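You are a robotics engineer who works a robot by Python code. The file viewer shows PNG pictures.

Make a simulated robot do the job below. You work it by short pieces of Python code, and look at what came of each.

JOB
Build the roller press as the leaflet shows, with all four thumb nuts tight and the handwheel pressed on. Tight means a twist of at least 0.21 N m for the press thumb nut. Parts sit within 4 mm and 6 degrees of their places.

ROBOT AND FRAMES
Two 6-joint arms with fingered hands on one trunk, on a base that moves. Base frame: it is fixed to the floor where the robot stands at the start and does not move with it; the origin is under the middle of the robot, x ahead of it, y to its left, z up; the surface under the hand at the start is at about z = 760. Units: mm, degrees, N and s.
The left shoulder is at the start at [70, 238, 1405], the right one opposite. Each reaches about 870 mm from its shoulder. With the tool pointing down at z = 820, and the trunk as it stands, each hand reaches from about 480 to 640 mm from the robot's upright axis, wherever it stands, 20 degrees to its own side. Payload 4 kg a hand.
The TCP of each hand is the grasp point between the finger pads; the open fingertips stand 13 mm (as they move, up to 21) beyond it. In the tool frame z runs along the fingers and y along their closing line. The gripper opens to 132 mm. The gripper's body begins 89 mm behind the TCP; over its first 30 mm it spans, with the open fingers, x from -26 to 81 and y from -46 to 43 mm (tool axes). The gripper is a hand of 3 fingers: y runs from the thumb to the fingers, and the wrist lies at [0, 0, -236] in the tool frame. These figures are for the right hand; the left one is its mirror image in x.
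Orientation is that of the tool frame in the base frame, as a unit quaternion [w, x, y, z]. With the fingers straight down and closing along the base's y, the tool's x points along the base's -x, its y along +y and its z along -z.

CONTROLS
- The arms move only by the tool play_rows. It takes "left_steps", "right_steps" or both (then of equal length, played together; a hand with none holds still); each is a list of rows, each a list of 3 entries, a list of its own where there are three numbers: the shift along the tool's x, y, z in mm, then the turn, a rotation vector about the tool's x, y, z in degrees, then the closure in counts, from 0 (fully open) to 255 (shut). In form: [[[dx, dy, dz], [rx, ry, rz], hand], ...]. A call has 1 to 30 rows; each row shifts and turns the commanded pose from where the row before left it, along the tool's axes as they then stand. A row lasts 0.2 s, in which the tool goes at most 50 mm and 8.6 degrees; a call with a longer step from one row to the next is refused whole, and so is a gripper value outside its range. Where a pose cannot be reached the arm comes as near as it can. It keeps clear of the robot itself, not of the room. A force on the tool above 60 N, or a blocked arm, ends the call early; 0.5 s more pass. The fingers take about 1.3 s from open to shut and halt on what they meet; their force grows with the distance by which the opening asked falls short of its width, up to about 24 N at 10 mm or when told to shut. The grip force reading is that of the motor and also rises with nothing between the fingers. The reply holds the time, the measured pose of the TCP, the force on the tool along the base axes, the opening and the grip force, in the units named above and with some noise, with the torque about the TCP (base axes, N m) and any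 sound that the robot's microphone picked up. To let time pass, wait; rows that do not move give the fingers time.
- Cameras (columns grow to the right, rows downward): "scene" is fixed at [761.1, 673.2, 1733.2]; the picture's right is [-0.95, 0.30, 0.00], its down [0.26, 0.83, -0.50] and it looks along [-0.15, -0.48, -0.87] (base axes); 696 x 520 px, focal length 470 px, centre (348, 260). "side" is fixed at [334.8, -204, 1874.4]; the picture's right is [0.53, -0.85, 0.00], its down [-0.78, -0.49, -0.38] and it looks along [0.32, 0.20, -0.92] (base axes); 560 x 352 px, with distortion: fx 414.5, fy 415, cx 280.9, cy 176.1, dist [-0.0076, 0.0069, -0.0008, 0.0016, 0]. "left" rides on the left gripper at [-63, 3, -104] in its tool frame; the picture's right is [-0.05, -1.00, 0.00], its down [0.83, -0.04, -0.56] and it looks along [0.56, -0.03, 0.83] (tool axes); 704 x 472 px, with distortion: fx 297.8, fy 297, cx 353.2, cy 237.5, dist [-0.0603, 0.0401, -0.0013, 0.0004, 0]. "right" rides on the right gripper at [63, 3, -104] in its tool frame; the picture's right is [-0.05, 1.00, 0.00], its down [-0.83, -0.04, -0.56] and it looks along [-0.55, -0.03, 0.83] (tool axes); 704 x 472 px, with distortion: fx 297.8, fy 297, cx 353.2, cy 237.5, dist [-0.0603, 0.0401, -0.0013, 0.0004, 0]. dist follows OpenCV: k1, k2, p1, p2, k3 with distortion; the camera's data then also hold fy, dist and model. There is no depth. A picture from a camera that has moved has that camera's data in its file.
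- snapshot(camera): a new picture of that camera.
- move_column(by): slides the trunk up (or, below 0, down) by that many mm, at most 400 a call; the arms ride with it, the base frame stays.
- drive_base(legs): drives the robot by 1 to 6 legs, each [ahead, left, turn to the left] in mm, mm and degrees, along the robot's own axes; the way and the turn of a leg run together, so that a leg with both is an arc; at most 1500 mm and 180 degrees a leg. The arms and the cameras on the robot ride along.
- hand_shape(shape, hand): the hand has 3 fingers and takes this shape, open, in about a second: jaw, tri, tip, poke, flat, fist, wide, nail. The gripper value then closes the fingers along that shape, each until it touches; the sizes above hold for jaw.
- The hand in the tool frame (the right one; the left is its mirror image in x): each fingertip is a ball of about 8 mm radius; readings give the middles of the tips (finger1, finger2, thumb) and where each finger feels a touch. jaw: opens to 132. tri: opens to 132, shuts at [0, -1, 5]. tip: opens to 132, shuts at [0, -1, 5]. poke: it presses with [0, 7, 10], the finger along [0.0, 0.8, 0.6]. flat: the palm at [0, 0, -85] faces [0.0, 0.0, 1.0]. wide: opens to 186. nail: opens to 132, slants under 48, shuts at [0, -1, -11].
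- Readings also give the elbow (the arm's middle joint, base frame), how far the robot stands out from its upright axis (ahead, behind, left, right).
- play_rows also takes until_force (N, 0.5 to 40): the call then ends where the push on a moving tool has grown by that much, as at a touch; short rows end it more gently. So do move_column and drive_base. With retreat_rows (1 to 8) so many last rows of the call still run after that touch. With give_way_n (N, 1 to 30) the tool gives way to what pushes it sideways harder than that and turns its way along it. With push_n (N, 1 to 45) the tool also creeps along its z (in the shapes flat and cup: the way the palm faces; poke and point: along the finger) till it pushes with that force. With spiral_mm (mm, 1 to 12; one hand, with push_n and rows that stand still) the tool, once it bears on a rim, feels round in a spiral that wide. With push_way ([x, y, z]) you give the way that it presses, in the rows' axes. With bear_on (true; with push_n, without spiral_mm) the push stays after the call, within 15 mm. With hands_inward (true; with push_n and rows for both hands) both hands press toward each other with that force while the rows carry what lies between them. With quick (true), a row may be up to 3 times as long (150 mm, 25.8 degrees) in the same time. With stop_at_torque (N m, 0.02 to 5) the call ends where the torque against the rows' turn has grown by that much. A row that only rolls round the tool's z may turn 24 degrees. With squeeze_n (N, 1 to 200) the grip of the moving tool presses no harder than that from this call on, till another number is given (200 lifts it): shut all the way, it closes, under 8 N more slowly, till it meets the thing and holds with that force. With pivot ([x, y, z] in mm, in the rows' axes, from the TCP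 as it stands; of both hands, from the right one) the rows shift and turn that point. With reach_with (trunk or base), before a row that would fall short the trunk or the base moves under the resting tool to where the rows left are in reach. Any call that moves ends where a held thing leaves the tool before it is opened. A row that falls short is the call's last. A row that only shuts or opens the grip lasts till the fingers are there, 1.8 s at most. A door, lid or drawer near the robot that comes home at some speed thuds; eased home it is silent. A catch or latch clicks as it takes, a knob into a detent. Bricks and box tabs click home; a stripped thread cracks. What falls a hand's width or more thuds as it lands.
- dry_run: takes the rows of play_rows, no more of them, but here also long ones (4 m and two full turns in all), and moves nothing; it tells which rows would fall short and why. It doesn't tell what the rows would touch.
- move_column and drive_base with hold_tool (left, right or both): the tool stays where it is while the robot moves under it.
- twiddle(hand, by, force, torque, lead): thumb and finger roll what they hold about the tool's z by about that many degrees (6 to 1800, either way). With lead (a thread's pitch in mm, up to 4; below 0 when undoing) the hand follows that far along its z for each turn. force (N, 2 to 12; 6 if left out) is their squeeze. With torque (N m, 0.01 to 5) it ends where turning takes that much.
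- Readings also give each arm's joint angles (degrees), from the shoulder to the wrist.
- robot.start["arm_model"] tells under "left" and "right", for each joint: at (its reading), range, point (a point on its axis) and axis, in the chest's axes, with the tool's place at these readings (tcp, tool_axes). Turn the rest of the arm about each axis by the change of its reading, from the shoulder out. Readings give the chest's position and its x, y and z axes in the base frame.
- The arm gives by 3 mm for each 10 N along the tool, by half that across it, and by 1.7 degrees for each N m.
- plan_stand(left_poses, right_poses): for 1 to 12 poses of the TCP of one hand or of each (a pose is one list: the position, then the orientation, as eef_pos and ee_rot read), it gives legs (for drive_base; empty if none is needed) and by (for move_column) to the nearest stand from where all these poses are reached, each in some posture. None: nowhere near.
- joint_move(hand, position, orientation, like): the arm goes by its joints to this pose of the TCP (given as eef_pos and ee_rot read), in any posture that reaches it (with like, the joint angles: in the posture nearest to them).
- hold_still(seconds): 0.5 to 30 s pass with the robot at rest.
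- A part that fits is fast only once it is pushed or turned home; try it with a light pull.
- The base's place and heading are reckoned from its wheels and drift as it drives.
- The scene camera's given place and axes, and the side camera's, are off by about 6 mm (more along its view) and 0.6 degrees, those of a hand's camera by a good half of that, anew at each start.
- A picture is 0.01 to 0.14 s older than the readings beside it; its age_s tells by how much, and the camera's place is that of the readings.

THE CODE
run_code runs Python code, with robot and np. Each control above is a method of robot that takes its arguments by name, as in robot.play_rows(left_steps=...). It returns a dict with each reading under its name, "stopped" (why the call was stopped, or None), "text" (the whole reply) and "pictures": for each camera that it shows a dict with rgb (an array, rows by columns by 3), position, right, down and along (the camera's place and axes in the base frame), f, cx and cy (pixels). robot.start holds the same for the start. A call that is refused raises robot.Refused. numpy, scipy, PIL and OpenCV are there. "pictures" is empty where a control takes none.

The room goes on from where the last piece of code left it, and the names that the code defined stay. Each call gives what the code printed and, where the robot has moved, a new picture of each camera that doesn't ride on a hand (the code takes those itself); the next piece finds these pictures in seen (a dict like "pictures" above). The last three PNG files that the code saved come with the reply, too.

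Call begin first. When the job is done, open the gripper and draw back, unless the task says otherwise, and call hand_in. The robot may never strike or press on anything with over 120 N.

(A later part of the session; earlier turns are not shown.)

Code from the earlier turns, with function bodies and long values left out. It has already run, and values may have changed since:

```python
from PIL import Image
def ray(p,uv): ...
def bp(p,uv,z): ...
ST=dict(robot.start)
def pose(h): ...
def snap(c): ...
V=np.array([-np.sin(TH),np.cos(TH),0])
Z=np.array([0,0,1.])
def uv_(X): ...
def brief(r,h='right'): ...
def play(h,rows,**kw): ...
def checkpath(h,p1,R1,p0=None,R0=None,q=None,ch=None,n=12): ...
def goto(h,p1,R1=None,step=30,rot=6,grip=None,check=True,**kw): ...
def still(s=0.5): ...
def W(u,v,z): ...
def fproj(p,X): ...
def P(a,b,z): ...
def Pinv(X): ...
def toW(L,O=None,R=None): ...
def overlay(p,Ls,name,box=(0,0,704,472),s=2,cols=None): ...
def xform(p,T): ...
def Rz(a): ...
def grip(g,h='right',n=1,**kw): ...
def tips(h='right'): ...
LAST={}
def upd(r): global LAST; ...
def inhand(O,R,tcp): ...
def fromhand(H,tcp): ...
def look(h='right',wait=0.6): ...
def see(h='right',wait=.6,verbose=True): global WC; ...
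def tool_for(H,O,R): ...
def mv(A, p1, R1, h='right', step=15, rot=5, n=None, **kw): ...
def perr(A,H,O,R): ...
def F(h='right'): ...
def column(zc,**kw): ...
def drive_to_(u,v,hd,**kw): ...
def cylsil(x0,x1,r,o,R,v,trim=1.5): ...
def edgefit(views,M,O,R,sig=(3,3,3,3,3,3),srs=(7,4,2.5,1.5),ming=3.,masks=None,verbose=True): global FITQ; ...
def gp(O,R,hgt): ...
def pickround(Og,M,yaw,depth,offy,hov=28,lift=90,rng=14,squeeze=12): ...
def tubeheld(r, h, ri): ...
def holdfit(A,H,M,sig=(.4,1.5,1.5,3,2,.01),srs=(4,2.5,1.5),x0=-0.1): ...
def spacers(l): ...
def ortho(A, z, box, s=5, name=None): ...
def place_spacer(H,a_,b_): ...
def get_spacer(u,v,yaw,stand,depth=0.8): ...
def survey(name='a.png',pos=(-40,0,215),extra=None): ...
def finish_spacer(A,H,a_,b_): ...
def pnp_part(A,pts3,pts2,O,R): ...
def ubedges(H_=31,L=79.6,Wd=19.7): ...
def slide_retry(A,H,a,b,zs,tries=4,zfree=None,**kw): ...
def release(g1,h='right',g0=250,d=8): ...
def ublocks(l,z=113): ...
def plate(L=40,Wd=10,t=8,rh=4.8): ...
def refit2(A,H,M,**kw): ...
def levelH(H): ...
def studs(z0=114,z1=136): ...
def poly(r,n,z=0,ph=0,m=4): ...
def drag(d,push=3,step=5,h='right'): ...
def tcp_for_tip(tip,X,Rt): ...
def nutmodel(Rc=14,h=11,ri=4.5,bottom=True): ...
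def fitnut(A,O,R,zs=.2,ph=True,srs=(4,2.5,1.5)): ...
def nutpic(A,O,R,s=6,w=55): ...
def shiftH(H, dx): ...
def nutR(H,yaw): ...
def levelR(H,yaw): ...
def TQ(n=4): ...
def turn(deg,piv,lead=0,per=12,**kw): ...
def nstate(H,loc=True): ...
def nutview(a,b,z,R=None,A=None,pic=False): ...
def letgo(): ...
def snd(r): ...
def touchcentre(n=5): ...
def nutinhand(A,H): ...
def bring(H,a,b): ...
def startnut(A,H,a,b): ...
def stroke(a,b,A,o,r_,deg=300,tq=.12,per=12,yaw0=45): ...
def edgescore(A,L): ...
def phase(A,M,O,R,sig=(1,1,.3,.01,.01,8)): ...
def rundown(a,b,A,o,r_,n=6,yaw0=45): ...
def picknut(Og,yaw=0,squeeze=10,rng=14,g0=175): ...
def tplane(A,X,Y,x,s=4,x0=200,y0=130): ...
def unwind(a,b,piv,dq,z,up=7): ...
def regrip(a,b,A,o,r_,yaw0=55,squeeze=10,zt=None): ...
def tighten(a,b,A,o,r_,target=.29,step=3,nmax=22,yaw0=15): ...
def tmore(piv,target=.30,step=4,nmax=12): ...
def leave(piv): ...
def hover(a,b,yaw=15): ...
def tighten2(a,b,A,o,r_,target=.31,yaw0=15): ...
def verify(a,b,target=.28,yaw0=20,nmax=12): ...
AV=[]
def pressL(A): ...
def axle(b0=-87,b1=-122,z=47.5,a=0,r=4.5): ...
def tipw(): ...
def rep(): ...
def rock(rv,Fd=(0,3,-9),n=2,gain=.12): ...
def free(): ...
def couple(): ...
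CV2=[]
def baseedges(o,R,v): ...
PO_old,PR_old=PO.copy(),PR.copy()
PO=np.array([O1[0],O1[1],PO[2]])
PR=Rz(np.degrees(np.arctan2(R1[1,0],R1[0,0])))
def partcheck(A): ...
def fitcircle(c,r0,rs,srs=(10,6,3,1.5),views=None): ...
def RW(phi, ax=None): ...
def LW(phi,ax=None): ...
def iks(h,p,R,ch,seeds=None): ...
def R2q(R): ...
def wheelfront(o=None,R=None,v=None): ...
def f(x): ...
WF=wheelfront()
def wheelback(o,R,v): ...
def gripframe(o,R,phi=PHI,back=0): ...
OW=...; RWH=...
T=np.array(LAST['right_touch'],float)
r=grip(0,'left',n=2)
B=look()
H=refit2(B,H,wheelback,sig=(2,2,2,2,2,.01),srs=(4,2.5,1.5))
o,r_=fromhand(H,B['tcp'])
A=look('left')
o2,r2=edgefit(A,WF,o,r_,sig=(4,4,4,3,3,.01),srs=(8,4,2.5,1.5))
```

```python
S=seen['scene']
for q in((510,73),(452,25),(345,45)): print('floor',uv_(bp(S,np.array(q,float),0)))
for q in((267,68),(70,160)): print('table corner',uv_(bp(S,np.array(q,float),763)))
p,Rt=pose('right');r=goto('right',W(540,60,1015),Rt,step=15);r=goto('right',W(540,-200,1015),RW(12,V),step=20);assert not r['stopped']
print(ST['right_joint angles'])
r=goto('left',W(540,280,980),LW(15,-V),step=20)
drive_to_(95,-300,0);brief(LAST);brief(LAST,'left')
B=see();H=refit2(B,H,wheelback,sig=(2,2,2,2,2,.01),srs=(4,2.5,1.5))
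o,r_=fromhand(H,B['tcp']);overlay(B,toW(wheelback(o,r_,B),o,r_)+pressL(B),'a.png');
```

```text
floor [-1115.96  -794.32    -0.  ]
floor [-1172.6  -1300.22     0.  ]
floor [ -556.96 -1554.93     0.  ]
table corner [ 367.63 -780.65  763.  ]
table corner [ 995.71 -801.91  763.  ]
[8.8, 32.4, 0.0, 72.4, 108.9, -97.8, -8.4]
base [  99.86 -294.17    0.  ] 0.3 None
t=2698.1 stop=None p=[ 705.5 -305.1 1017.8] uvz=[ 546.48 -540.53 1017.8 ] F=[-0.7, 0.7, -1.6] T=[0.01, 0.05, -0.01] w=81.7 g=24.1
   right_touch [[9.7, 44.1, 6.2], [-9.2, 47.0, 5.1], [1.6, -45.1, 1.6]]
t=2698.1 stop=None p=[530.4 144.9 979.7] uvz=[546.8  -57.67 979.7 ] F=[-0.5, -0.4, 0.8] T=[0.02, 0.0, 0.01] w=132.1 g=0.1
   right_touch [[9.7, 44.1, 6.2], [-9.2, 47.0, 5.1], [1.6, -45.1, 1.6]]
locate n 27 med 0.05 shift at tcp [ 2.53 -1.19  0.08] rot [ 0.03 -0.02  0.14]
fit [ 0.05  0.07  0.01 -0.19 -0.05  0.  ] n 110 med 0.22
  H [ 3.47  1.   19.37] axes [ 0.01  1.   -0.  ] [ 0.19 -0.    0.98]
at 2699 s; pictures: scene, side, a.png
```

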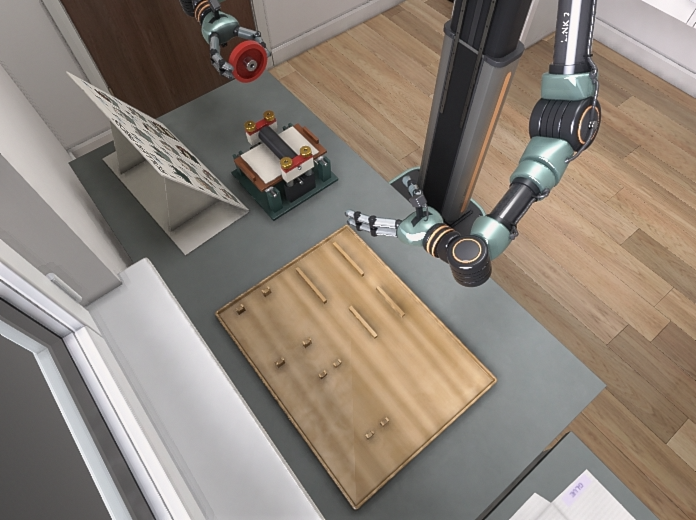

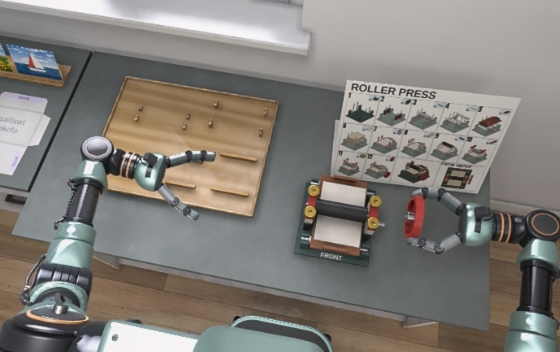

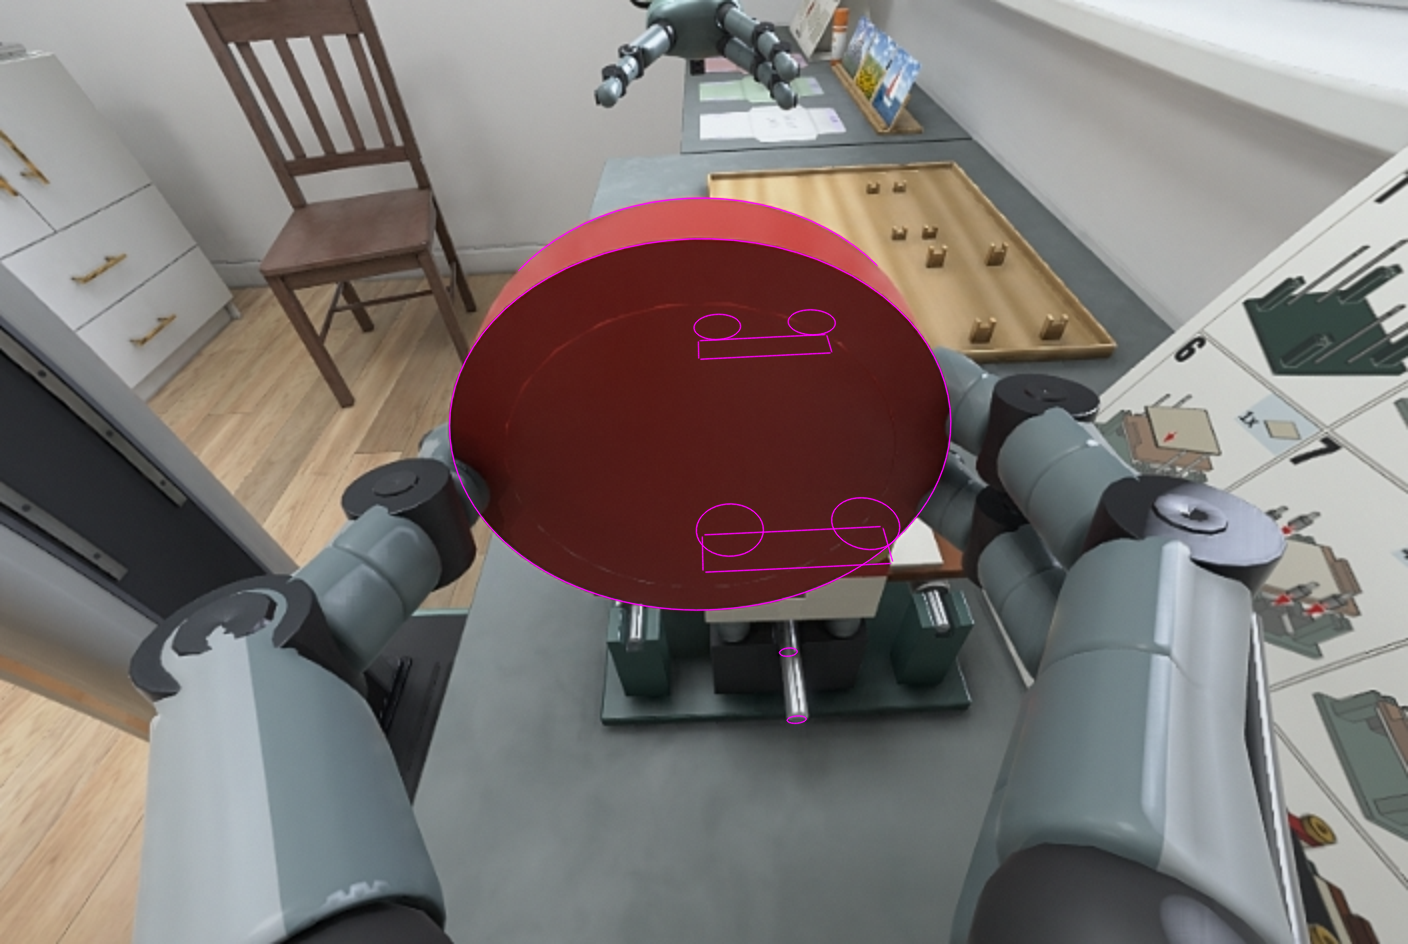

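```python
RWT=PR@np.array([[1,0,0],[0,0,1],[0,-1,0.]])   # wheel frame: z along +b
def wheelR(H,Rt):
    # wheel orientation with axis along +b, roll as it is in the hand
    R=Rt@H[1];ax=PR[:,1];x=R[:,0]-ax*(R[:,0]@ax);x/=np.linalg.norm(x);return np.c_[x,np.cross(ax,x),ax]
Rw=wheelR(H,RW(11))
XV=[B]
r=goto('left',W(540,-50,1040),LW(15),step=20)
r=mv(B,*tool_for(H,P(0,-155,245),Rw),step=15);B=see();XV.append(B)
column(1320);B=see();XV.append(B);print(perr(B,H,P(0,-155,47),Rw))
r=goto('right',pose('right')[0]+Z*20,pose('right')[1],step=10)
column(1260);B=see();XV.append(B);print(perr(B,H,P(0,-155,47),Rw),ST['right_joint angles']);brief(LAST,'left')
ims=[]
for A in [CV2[1],CV2[3]]+XV:
    q=fproj(A,P(0,-112,47.5)[None])[0].astype(int);ims.append(overlay(A,axle(),None,(q[0]-30,q[1]-30,q[0]+30,q[1]+30),9))
Image.fromarray(np.vstack([np.hstack(ims[:3]),np.hstack(ims[3:6])])).save('a.png')
```

```text
locate n 32 med 0.06 shift at tcp [ 1.81 -1.31 -1.31] rot [-0.16 -0.    0.11]
locate n 36 med 0.05 shift at tcp [ 3.01 -1.51 -1.15] rot [ 0.01 -0.03  0.22]
(array([  0.02,   0.44, 129.06]), array([-0.07, -0.07, -0.1 ]))
locate n 34 med 0.06 shift at tcp [ 2.15 -2.61 -0.17] rot [-0.1  -0.02  0.17]
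(array([-0.56,  0.43, 86.87]), array([-0.08, -0.1 , -0.11])) [18.6, 32.4, 0.0, 61.0, 107.8, -103.7, -9.5]
t=2706.7 stop=None p=[520.7 150.1 909.1] uvz=[539.66 -49.3  909.1 ] F=[-0.2, 0.1, 0.3] T=[-0.02, -0.04, 0.02] w=132.1 g=0.1
   right_touch [[10.4, 44.2, 5.9], [-9.3, 47.2, 5.5], [0.7, -44.9, 1.9]]
at 2707 s; pictures: scene, side, a.png
```

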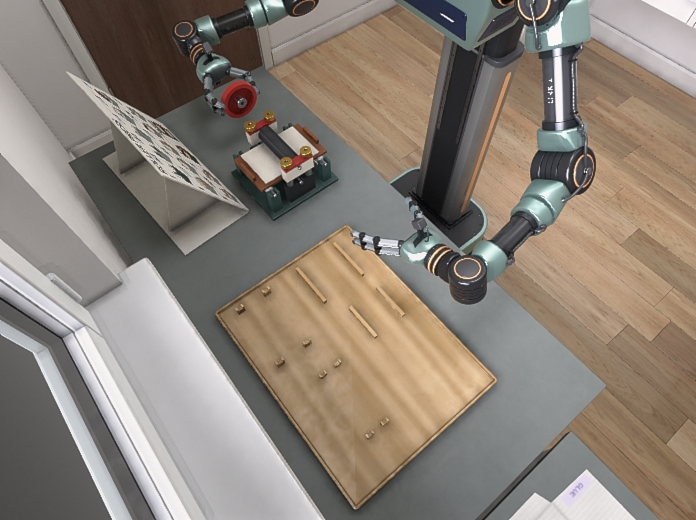

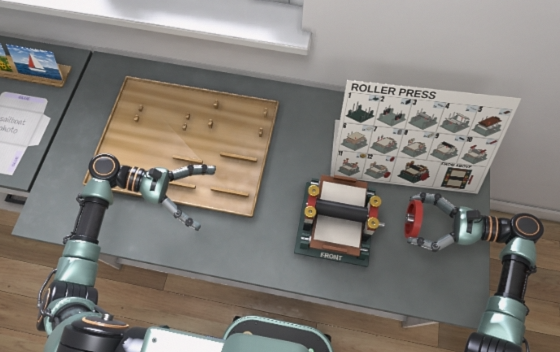

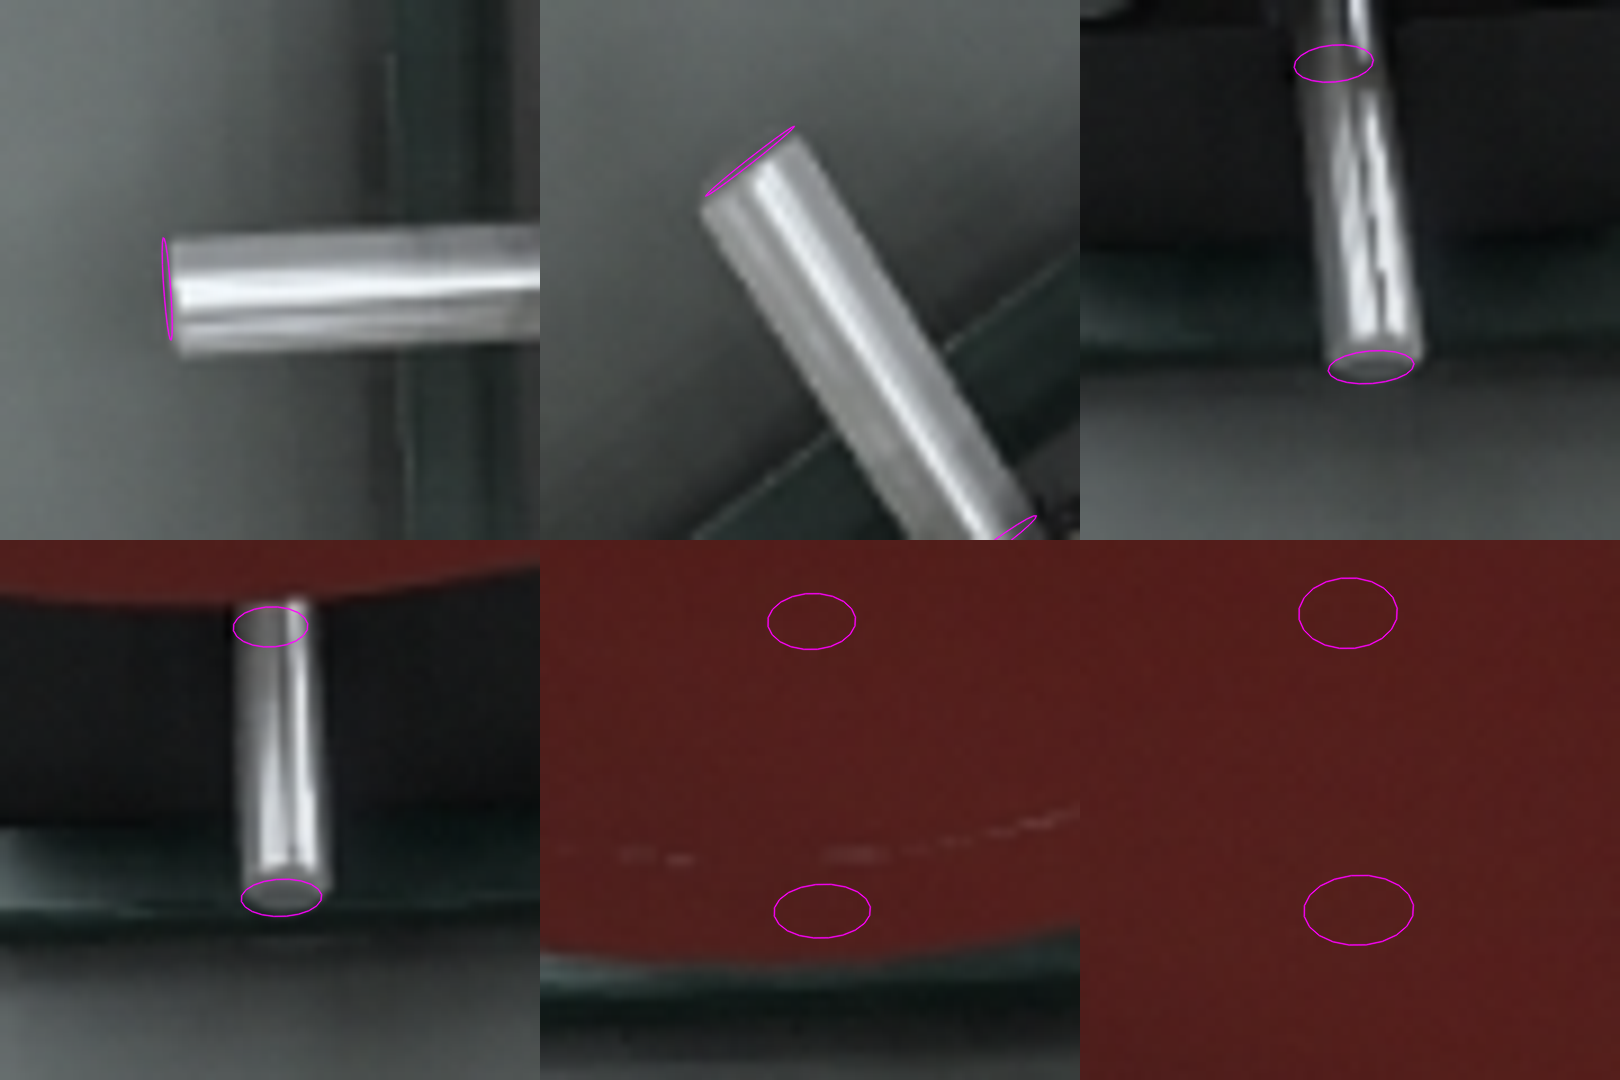

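```python
Rd=PR@PR_old.T;Told=(Rd,PO-Rd@PO_old)
def AXM(o,R,v):
    L,c,a,b=cylsil(-120,-98,5,o,R,v);return L
Rax=PR@Rz(90)
views=[xform(AV[0],Told),xform(AV[1],Told),CV2[1],CV2[3],XV[0],XV[1]]
for v in views:
    o,_=edgefit(v,AXM,P(0,0,47.5),Rax,sig=(.01,2,.01,.01,.01,.01),srs=(3,1.5),verbose=False);c=Pinv(v['position']);print('cam',c,'a at z47.5',Pinv(o)[0].round(2),'slope',round(c[0]/(c[2]-47.5),2),FITQ)
o,_=edgefit(views,AXM,P(0,0,47.5),Rax,sig=(.01,2,3,.01,.01,.01),srs=(3,1.5));print(Pinv(o))
```

```text
cam [ -59.1  -172.76  292.75] a at z47.5 0.79 slope -0.24 (24, 0.3133921572475868)
cam [ -71.18 -163.36  230.89] a at z47.5 1.19 slope -0.39 (24, 0.20236878044886905)
cam [ -59.5  -103.67  301.59] a at z47.5 0.82 slope -0.23 (24, 0.24235565586853902)
cam [ -30.38 -111.32  301.94] a at z47.5 0.62 slope -0.12 (24, 0.2230268886569806)
cam [ -31.98 -231.34  330.22] a at z47.5 0.41 slope -0.11 (24, 0.4379894650190129)
cam [   2.33 -261.18  327.87] a at z47.5 -0.25 slope 0.01 (23, 0.49932777778453635)
fit [-0.   -0.41  1.78  0.    0.    0.  ] n 144 med 0.26
[ 0.41 -0.   49.28]
at 2707 s; pictures: none, as the robot has not moved
```

```python
import inspect
print(H, Rw)
print(pose('right'))
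```

```text
(array([ 3.47,  1.  , 19.37]), array([[ 0.01, -0.98,  0.19],
       [ 1.  ,  0.01, -0.  ],
       [-0.  ,  0.19,  0.98]])) [[ 0.93  0.01 -0.37]
 [ 0.37  0.    0.93]
 [ 0.01 -1.    0.  ]]
(array([ 747.8, -317.1,  906.2]), array([[-0.07,  0.93, -0.36],
       [ 0.18,  0.37,  0.91],
       [ 0.98,  0.  , -0.19]]))
at 2707 s; pictures: none, as the robot has not moved
```

```python
B=see('right')
print(B['tcp'][0],Pinv(B['tcp'][0]))
o,r_=fromhand(H,B['tcp']);print(Pinv(o),r_[:,2]@PR)
print(ST.keys())
from PIL import Image
Image.fromarray(B['rgb']).resize((1408,944)).save('b.png')
```

```text
locate n 35 med 0.06 shift at tcp [ 2.12 -2.55 -0.12] rot [-0.11 -0.02  0.15]
[ 750.55 -318.11  907.24] [  -1.79 -174.24  134.14]
[  -0.74 -154.56  133.82] [ 0.  1. -0.]
dict_keys(['stopped', 'text', 't', 'left_eef_pos', 'left_ee_rot', 'left_wrist_force', 'left_ft_torque', 'left_width', 'left_grip_force', 'left_shape', 'left_fingertips', 'left_joint angles', 'left_elbow', 'right_eef_pos', 'right_ee_rot', 'right_wrist_force', 'right_ft_torque', 'right_width', 'right_grip_force', 'right_shape', 'right_fingertips', 'right_joint angles', 'right_elbow', 'trunk travel left (down, up)', 'robot x, y, heading', 'stands out', 'chest position', 'chest axes', 'pictures', 'arm_model', "right joints allow a turn about the tool's z of", 'left_mean force', 'right_mean force', 'right_touch', 'stopped in row 10 (right hand)', 'stops so far', 'stopped in leg 2', "left joints allow a turn about the tool's z of", 'right hand out of reach, approached as far as the arm can', 'stopped in row 4 (right hand)', 'stopped in row 6 (right hand)', 'stopped in row 7 (right hand)', 'stopped in row 8 (right hand)', 'stopped in row 3 (right hand)', 'stopped in row 5 (right hand)', 'stopped in row 9 (right hand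)', 'stopped in row 13 (right hand)', 'stopped in row 20 (right hand)', 'stopped in row 16 (right hand)', 'left_touch'])
at 2707 s; pictures: scene, side, b.png
```

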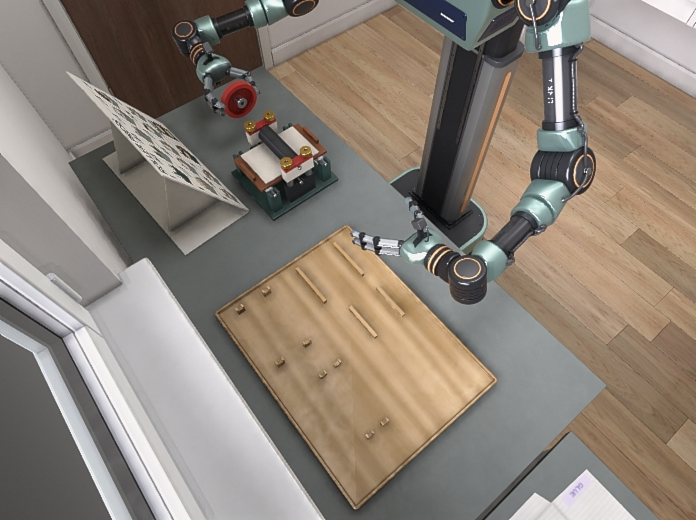

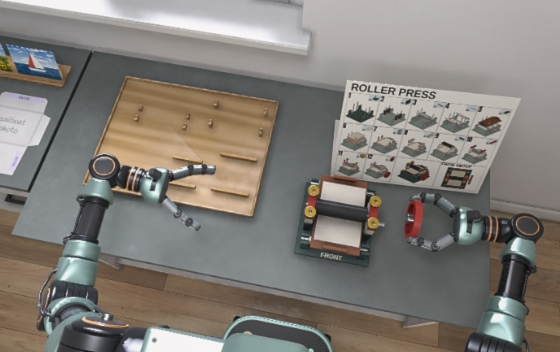

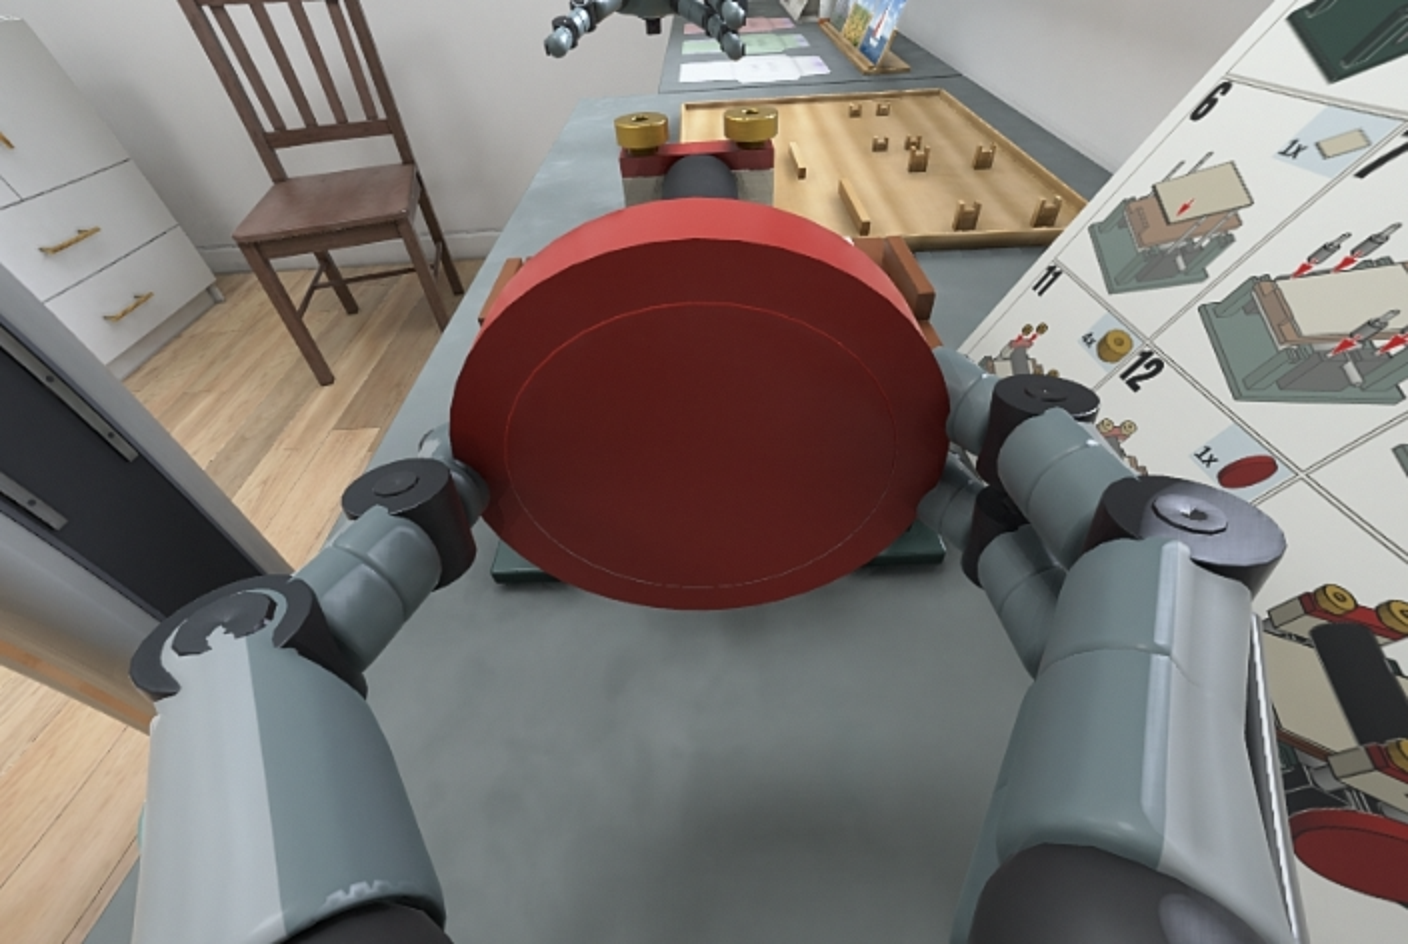

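```python
r=mv(B,*tool_for(H,P(0.4,-142,85),Rw),step=10,until_force=4);brief(r)
B=see('right');o,r_=fromhand(H,B['tcp']);print(Pinv(o),r_[:,2]@PR)
if not r['stopped']:
    r=mv(B,*tool_for(H,P(0.4,-137,50),Rw),step=6,until_force=4);brief(r)
    B=see('right');o,r_=fromhand(H,B['tcp']);print(Pinv(o),r_[:,2]@PR)
overlay(B,pressL(B),'b.png')
```

```text
t=2709.8 stop=None p=[ 745.1 -305.5  856.4] uvz=[ 583.23 -555.29  856.4 ] F=[-0.3, -0.1, -2.7] T=[-0.02, 0.03, -0.02] w=81.7 g=23.6
   right_touch [[10.1, 43.5, 6.3], [-9.2, 46.6, 5.1], [1.1, -45.0, 2.5]]
locate n 29 med 0.04 shift at tcp [ 3.39 -1.61 -0.66] rot [ 0.   -0.03  0.21]
[   1.07 -141.16   84.94] [ 0.  1. -0.]
t=2712.3 stop=None p=[ 740.2 -302.9  822. ] uvz=[ 579.61 -551.09  822.  ] F=[-0.6, 0.5, -2.2] T=[0.02, -0.01, -0.01] w=81.7 g=24.2
   right_touch [[10.0, 44.3, 5.7], [-9.2, 47.4, 5.3], [1.3, -44.9, 1.8]]
locate n 22 med 0.05 shift at tcp [ 1.95 -2.77 -0.15] rot [-0.04 -0.05  0.21]
[  -0.5  -137.57   50.09] [-0.01  1.    0.  ]
at 2713 s; pictures: scene, side, b.png
```

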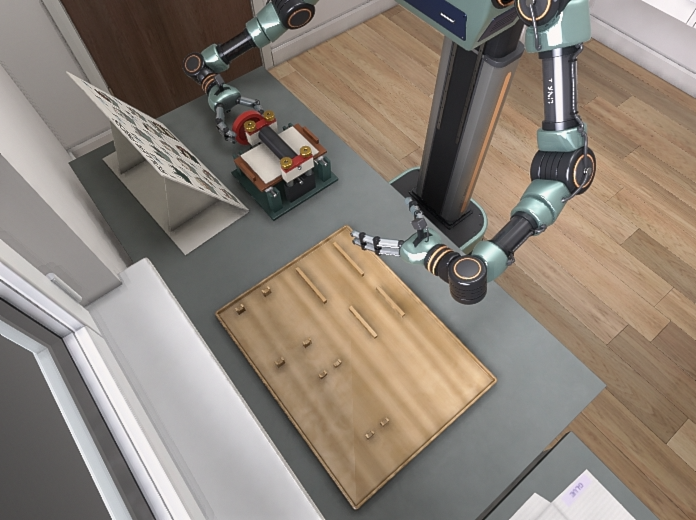

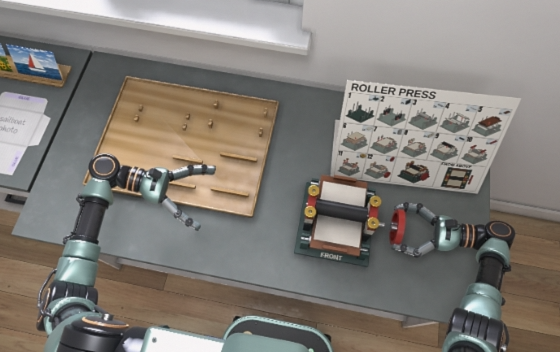

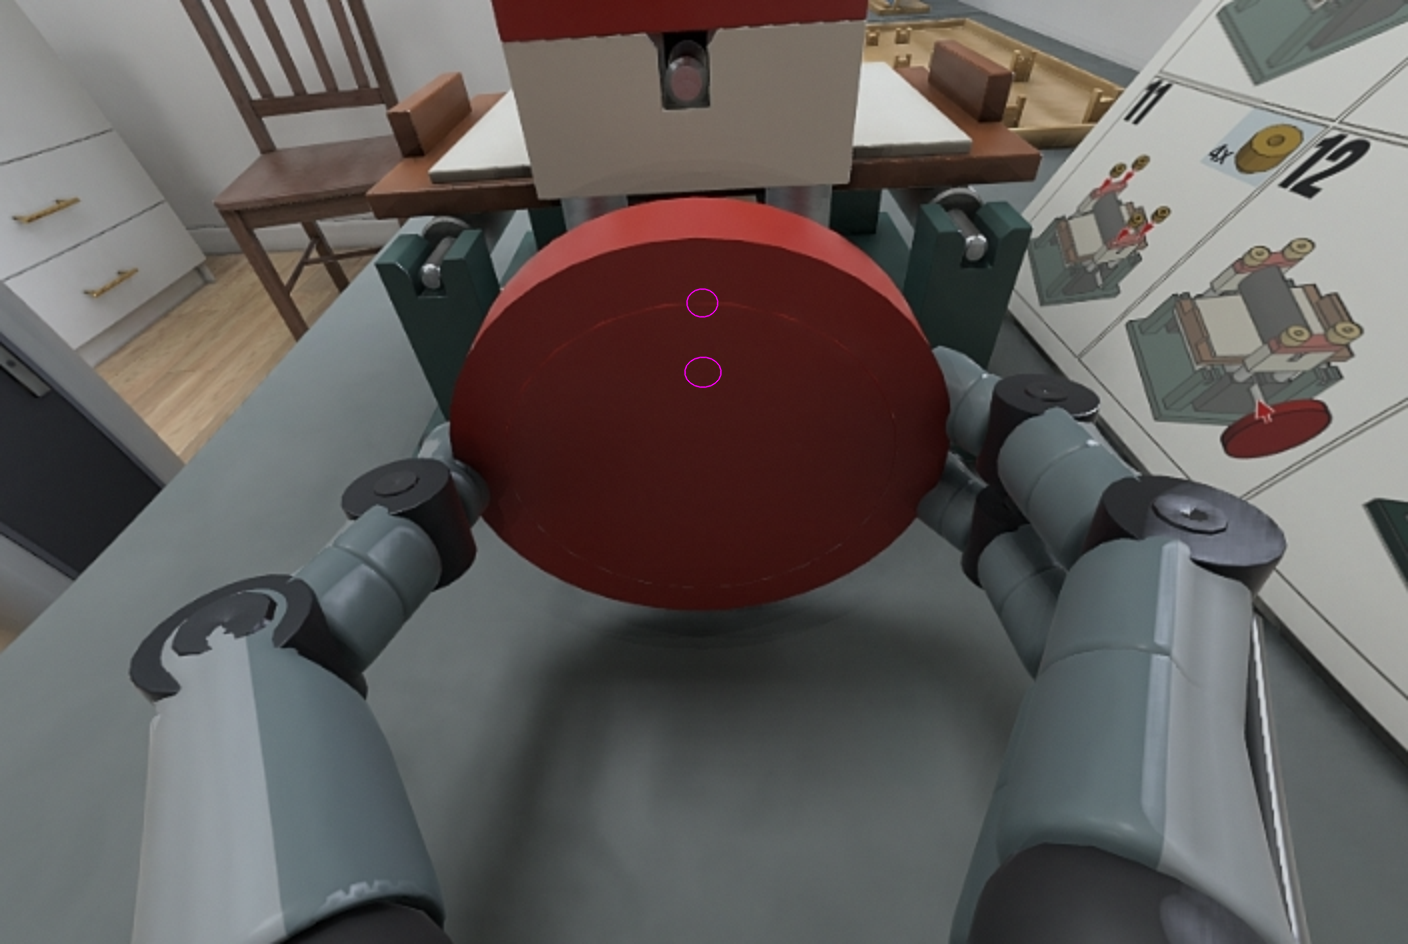

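```python
print(Pinv(pose('left')[0]))
print(checkpath('left',P(0,230,120),LW(15))[:3])
r=goto('left',P(0,230,120),LW(15),step=25,until_force=6);brief(r,'left')
r=goto('left',P(0,170,62),LW(15),step=12,until_force=4);brief(r,'left')
L=look('left');print(Pinv(L['tcp'][0]))
overlay(L,pressL(L)+axle(87,95),'l.png')
```

```text
[-39.81 346.   135.8 ]
(array([ 12.37,  17.49,   0.  ,  79.85,  92.3 , -93.14,   1.95]), 0.0013434996934534055, 20.231566945067698)
t=2719.0 stop=None p=[600.4  58.4 891.7] uvz=[ 580.6  -163.69  891.7 ] F=[-0.4, -0.4, -0.6] T=[-0.01, 0.0, 0.0] w=132.1 g=0.2
   right_touch [[10.8, 44.1, 5.5], [-8.9, 46.9, 5.0], [0.8, -45.5, 1.7]]
t=2722.8 stop=None p=[625.1   1.5 835.4] uvz=[ 582.95 -225.67  835.4 ] F=[-0.1, -0.1, 0.1] T=[-0.01, 0.0, 0.01] w=132.1 g=0.0
   right_touch [[9.9, 44.6, 5.7], [-9.2, 47.4, 4.9], [1.8, -45.4, 1.7]]
[  0.58 169.05  60.88]
at 2723 s; pictures: scene, side, l.png
```

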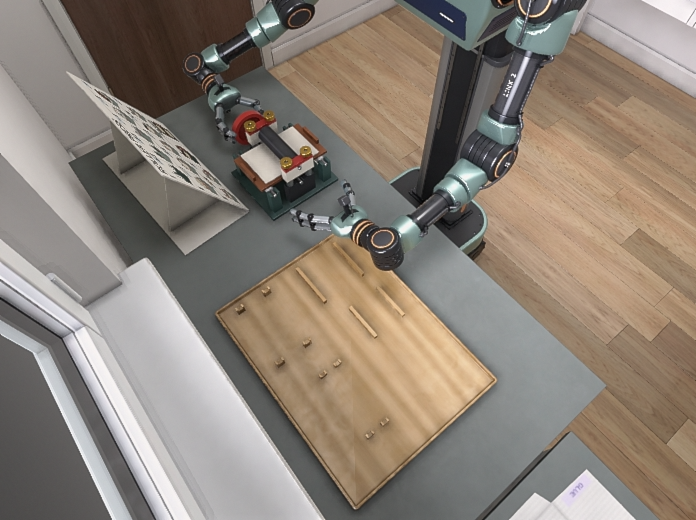

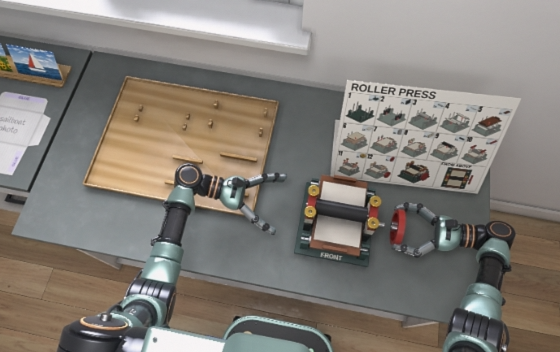

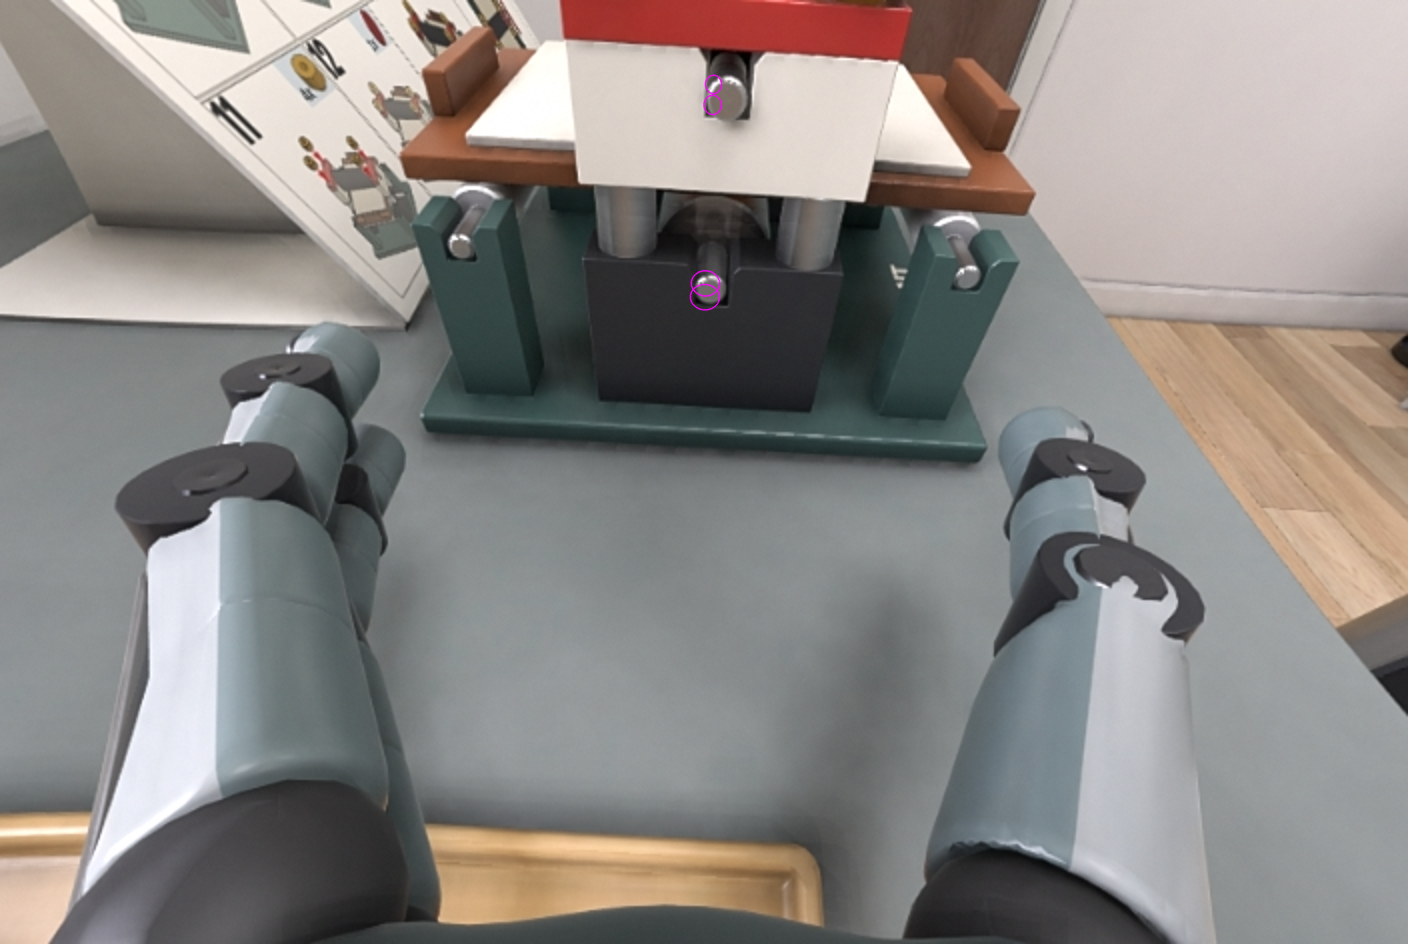

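```python
r=upd(robot.hand_shape(shape='fist',hand='left'));print(r['text'][:1500])
L=look('left');overlay(L,axle(87,95),'l.png')
s=snap('scene');Image.fromarray(s['rgb']).crop((220,90,420,290)).resize((1000,1000),Image.BICUBIC).save('s.png')
```

```text
t: 2725.0
left_eef_pos: [624.9, 1.8, 835.6]
left_ee_rot: [0.506, 0.441, 0.659, -0.339]
left_wrist_force: [-0.7, -0.3, -0.1]
left_ft_torque: [0.0, 0.02, 0.02]
left_width: 0.1
left_grip_force: 0.1
left_shape: fist
left_fingertips: [[-12.3, -34.5, -75.1], [12.4, -36.2, -74.7], [-0.1, 8.7, -4.9]]
left_joint angles: [12.4, 7.9, 0.0, 72.2, 82.7, -90.1, -5.6]
left_elbow: [251.8, 83.8, 955.7]
right_eef_pos: [740.5, -303.1, 821.6]
right_ee_rot: [-0.528, 0.431, 0.64, 0.355]
right_wrist_force: [0.1, -0.3, -1.8]
right_ft_torque: [0.02, 0.01, 0.0]
right_width: 81.7
right_grip_force: 24.1
right_shape: jaw
right_fingertips: [[12.5, 49.8, 5.4], [-12.2, 51.1, 5.4], [0.1, -50.2, 4.2]]
right_touch: [[10.4, 43.9, 6.4], [-9.3, 46.6, 4.3], [0.8, -44.4, 2.1]]
right_joint angles: [26.0, 25.2, 0.0, 37.7, 95.4, -105.7, -26.9]
right_elbow: [546.0, -506.3, 1013.8]
trunk travel left (down, up): [-705.0, 235.0]
robot x, y, heading: [199.9, -237.8, 21.6]
stands out: [556.0, 249.0, 345.0, 537.0]
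chest position: [202.7, -238.6, 1259.5]
chest axes: [[0.9308, 0.3656, -0.0026], [-0.3656, 0.9308, 0.0006], [0.0027, 0.0004, 1.0]]
stops so far: 2, the hardest at 61 N
at 2726 s; pictures: scene, side, l.png, s.png
```

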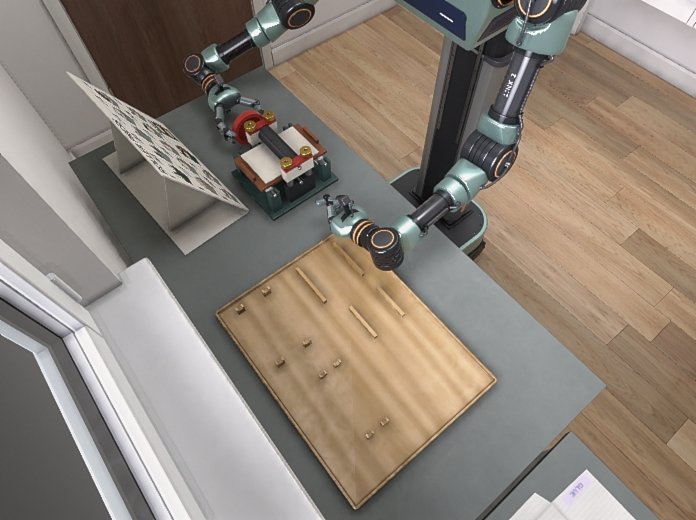

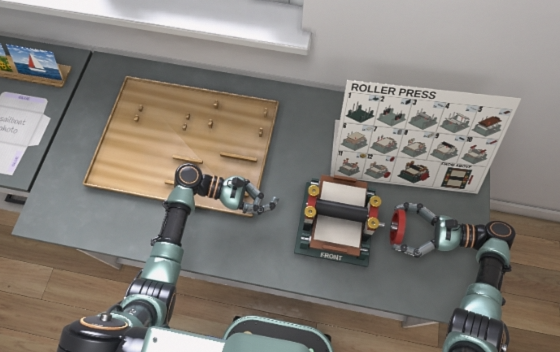

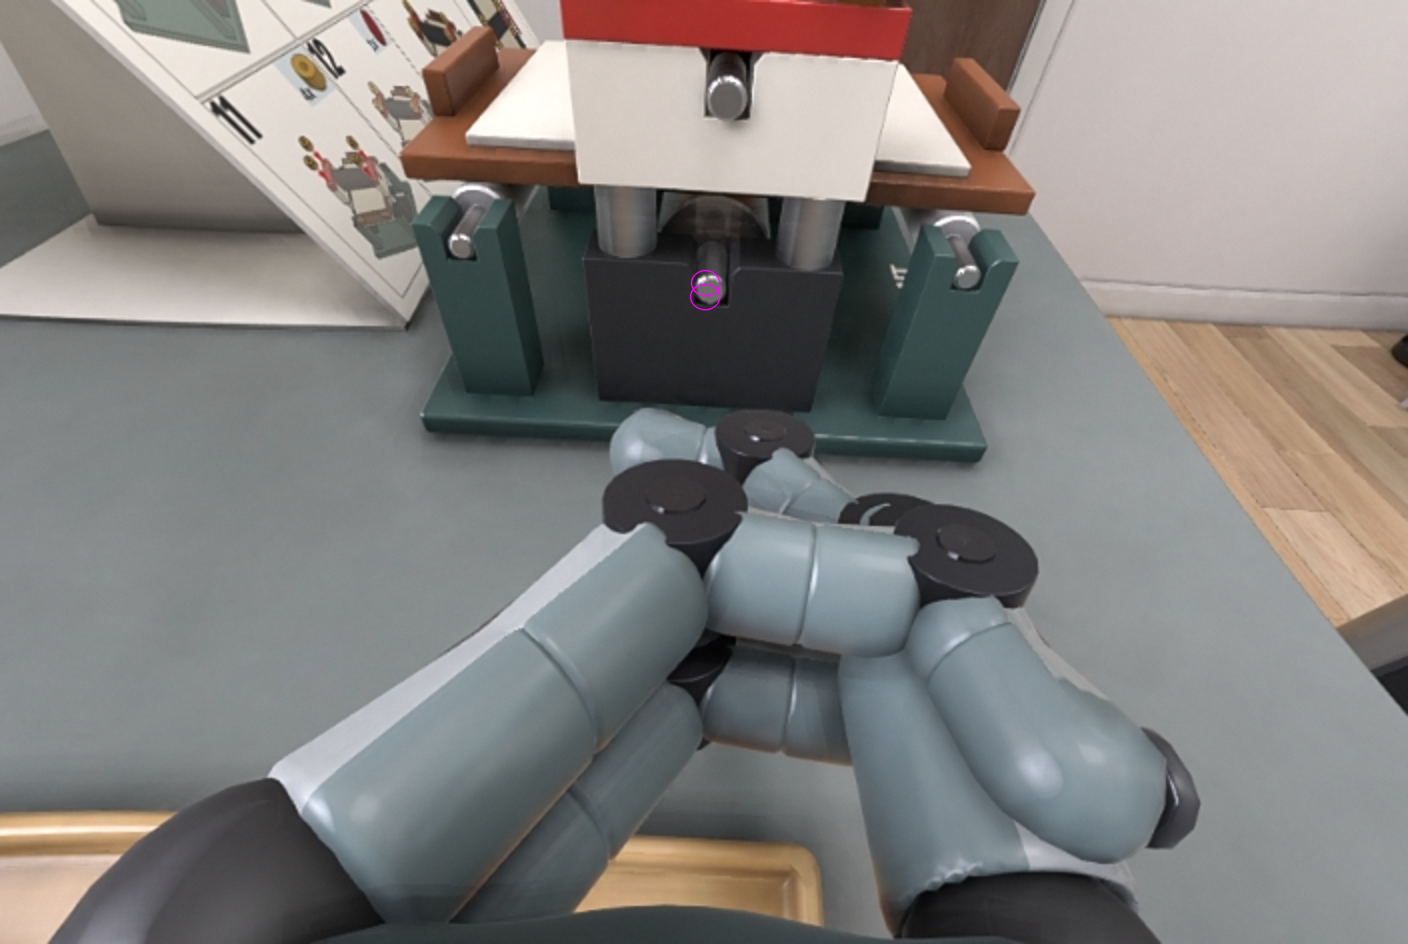

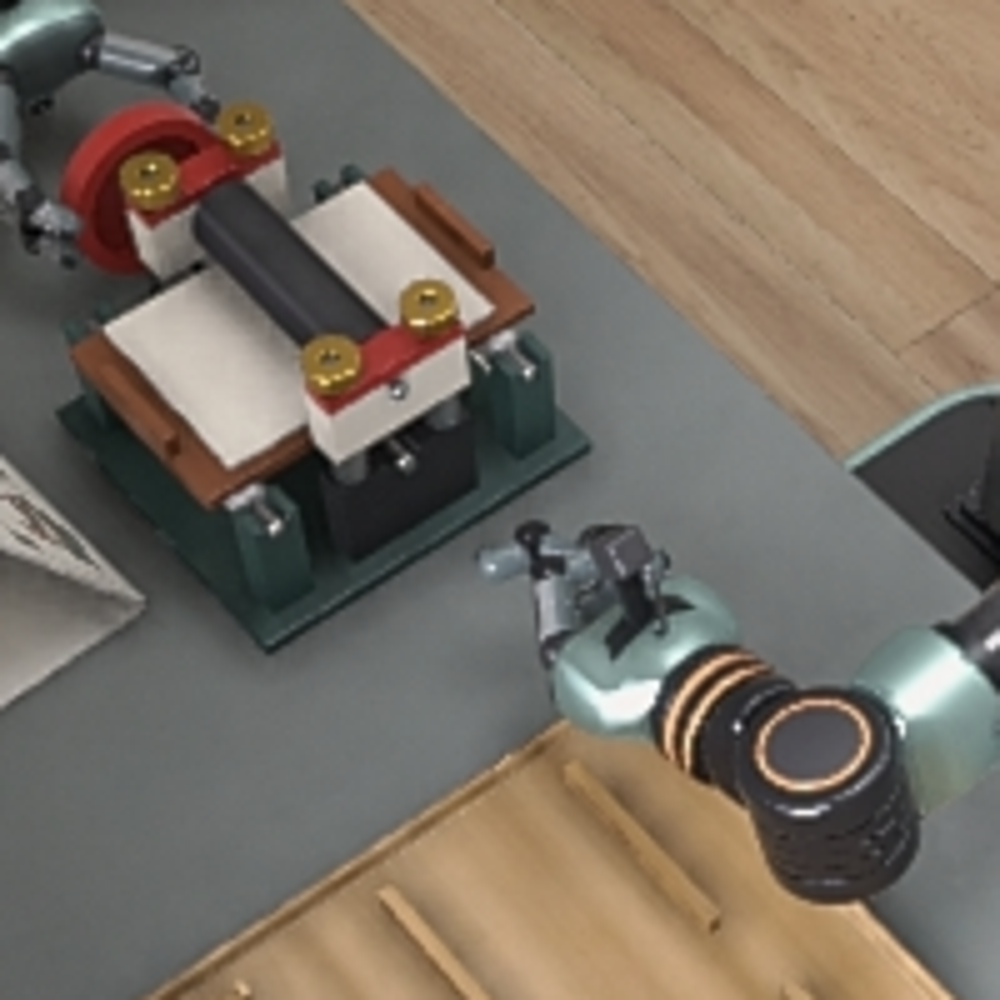

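```python
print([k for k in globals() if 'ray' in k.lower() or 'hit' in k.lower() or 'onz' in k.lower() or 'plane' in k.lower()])
Image.fromarray(L['rgb']).crop((280,100,440,220)).resize((1280,960),Image.BICUBIC).save('l.png')
```

```text
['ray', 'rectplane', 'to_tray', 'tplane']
at 2726 s; pictures: l.png
```

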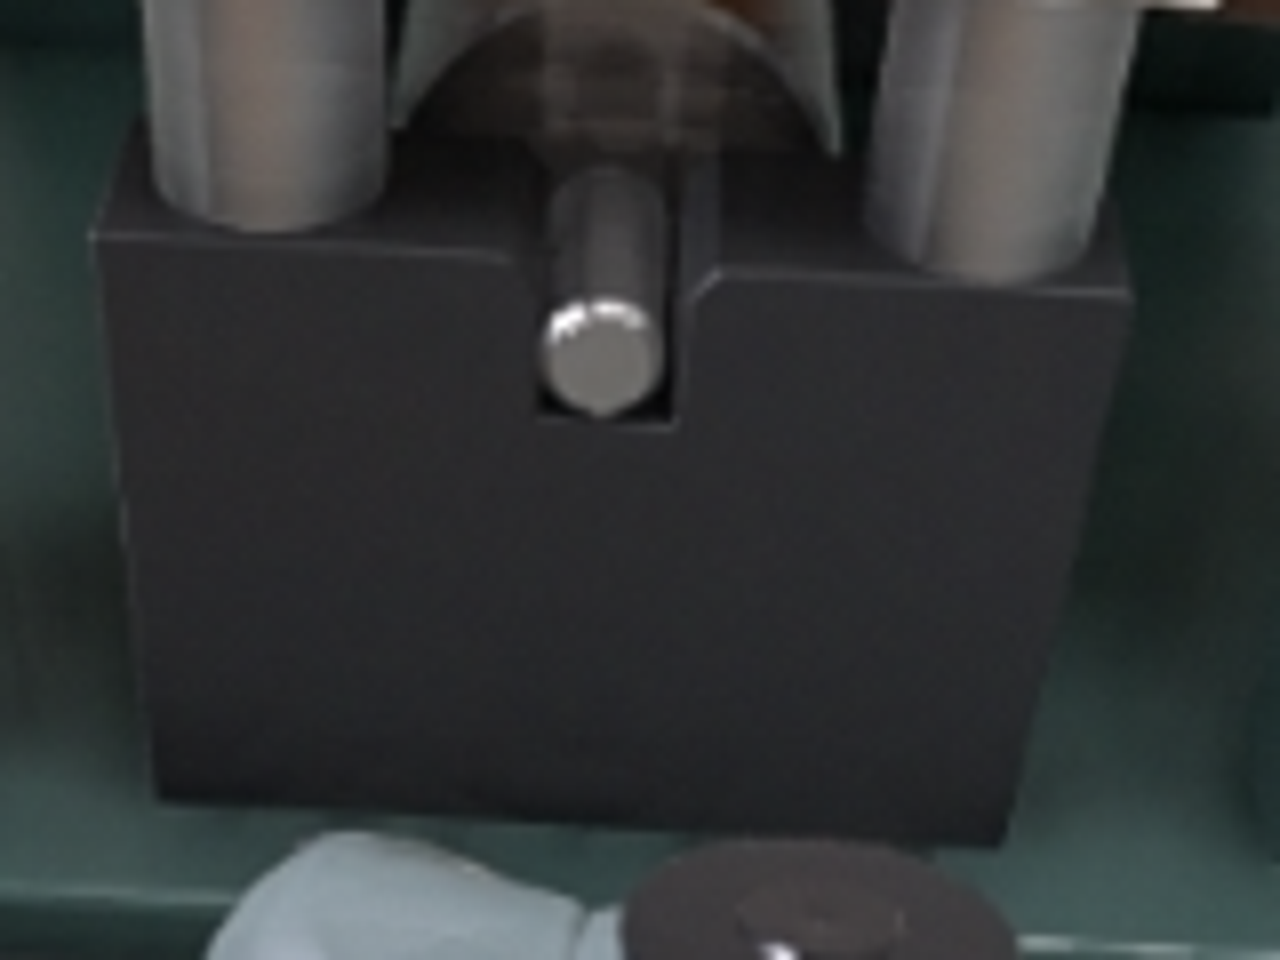

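```python
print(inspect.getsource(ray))
def onb(p,px,b):
    d=ray(p,*px); 
    d=d if np.ndim(d)==1 else d[-1]
    c=Pinv(p['position']);dd=d@PR;t=(b-c[1])/dd[1];return c+t*dd
for n,px in dict(TL=(95,236),TR=(1132,297),BL=(157,798),BR=(1006,846),slotL=(538,417),slotR=(677,425),axc=(602,357),axl=(541,355),axr=(663,360),axb=(600,416)).items():
    q=((px[0]+.5)/8-.5+280,(px[1]+.5)/8-.5+100);print(n,onb(L,q,87))
```

```text
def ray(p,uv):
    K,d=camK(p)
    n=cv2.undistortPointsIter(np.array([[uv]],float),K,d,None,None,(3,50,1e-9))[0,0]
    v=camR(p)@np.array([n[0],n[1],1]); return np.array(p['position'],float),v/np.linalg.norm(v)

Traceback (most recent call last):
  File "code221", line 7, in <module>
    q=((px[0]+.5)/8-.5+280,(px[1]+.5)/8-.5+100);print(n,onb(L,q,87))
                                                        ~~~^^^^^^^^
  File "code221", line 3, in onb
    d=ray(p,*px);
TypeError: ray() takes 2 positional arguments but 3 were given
at 2726 s; pictures: none, as the robot has not moved
```

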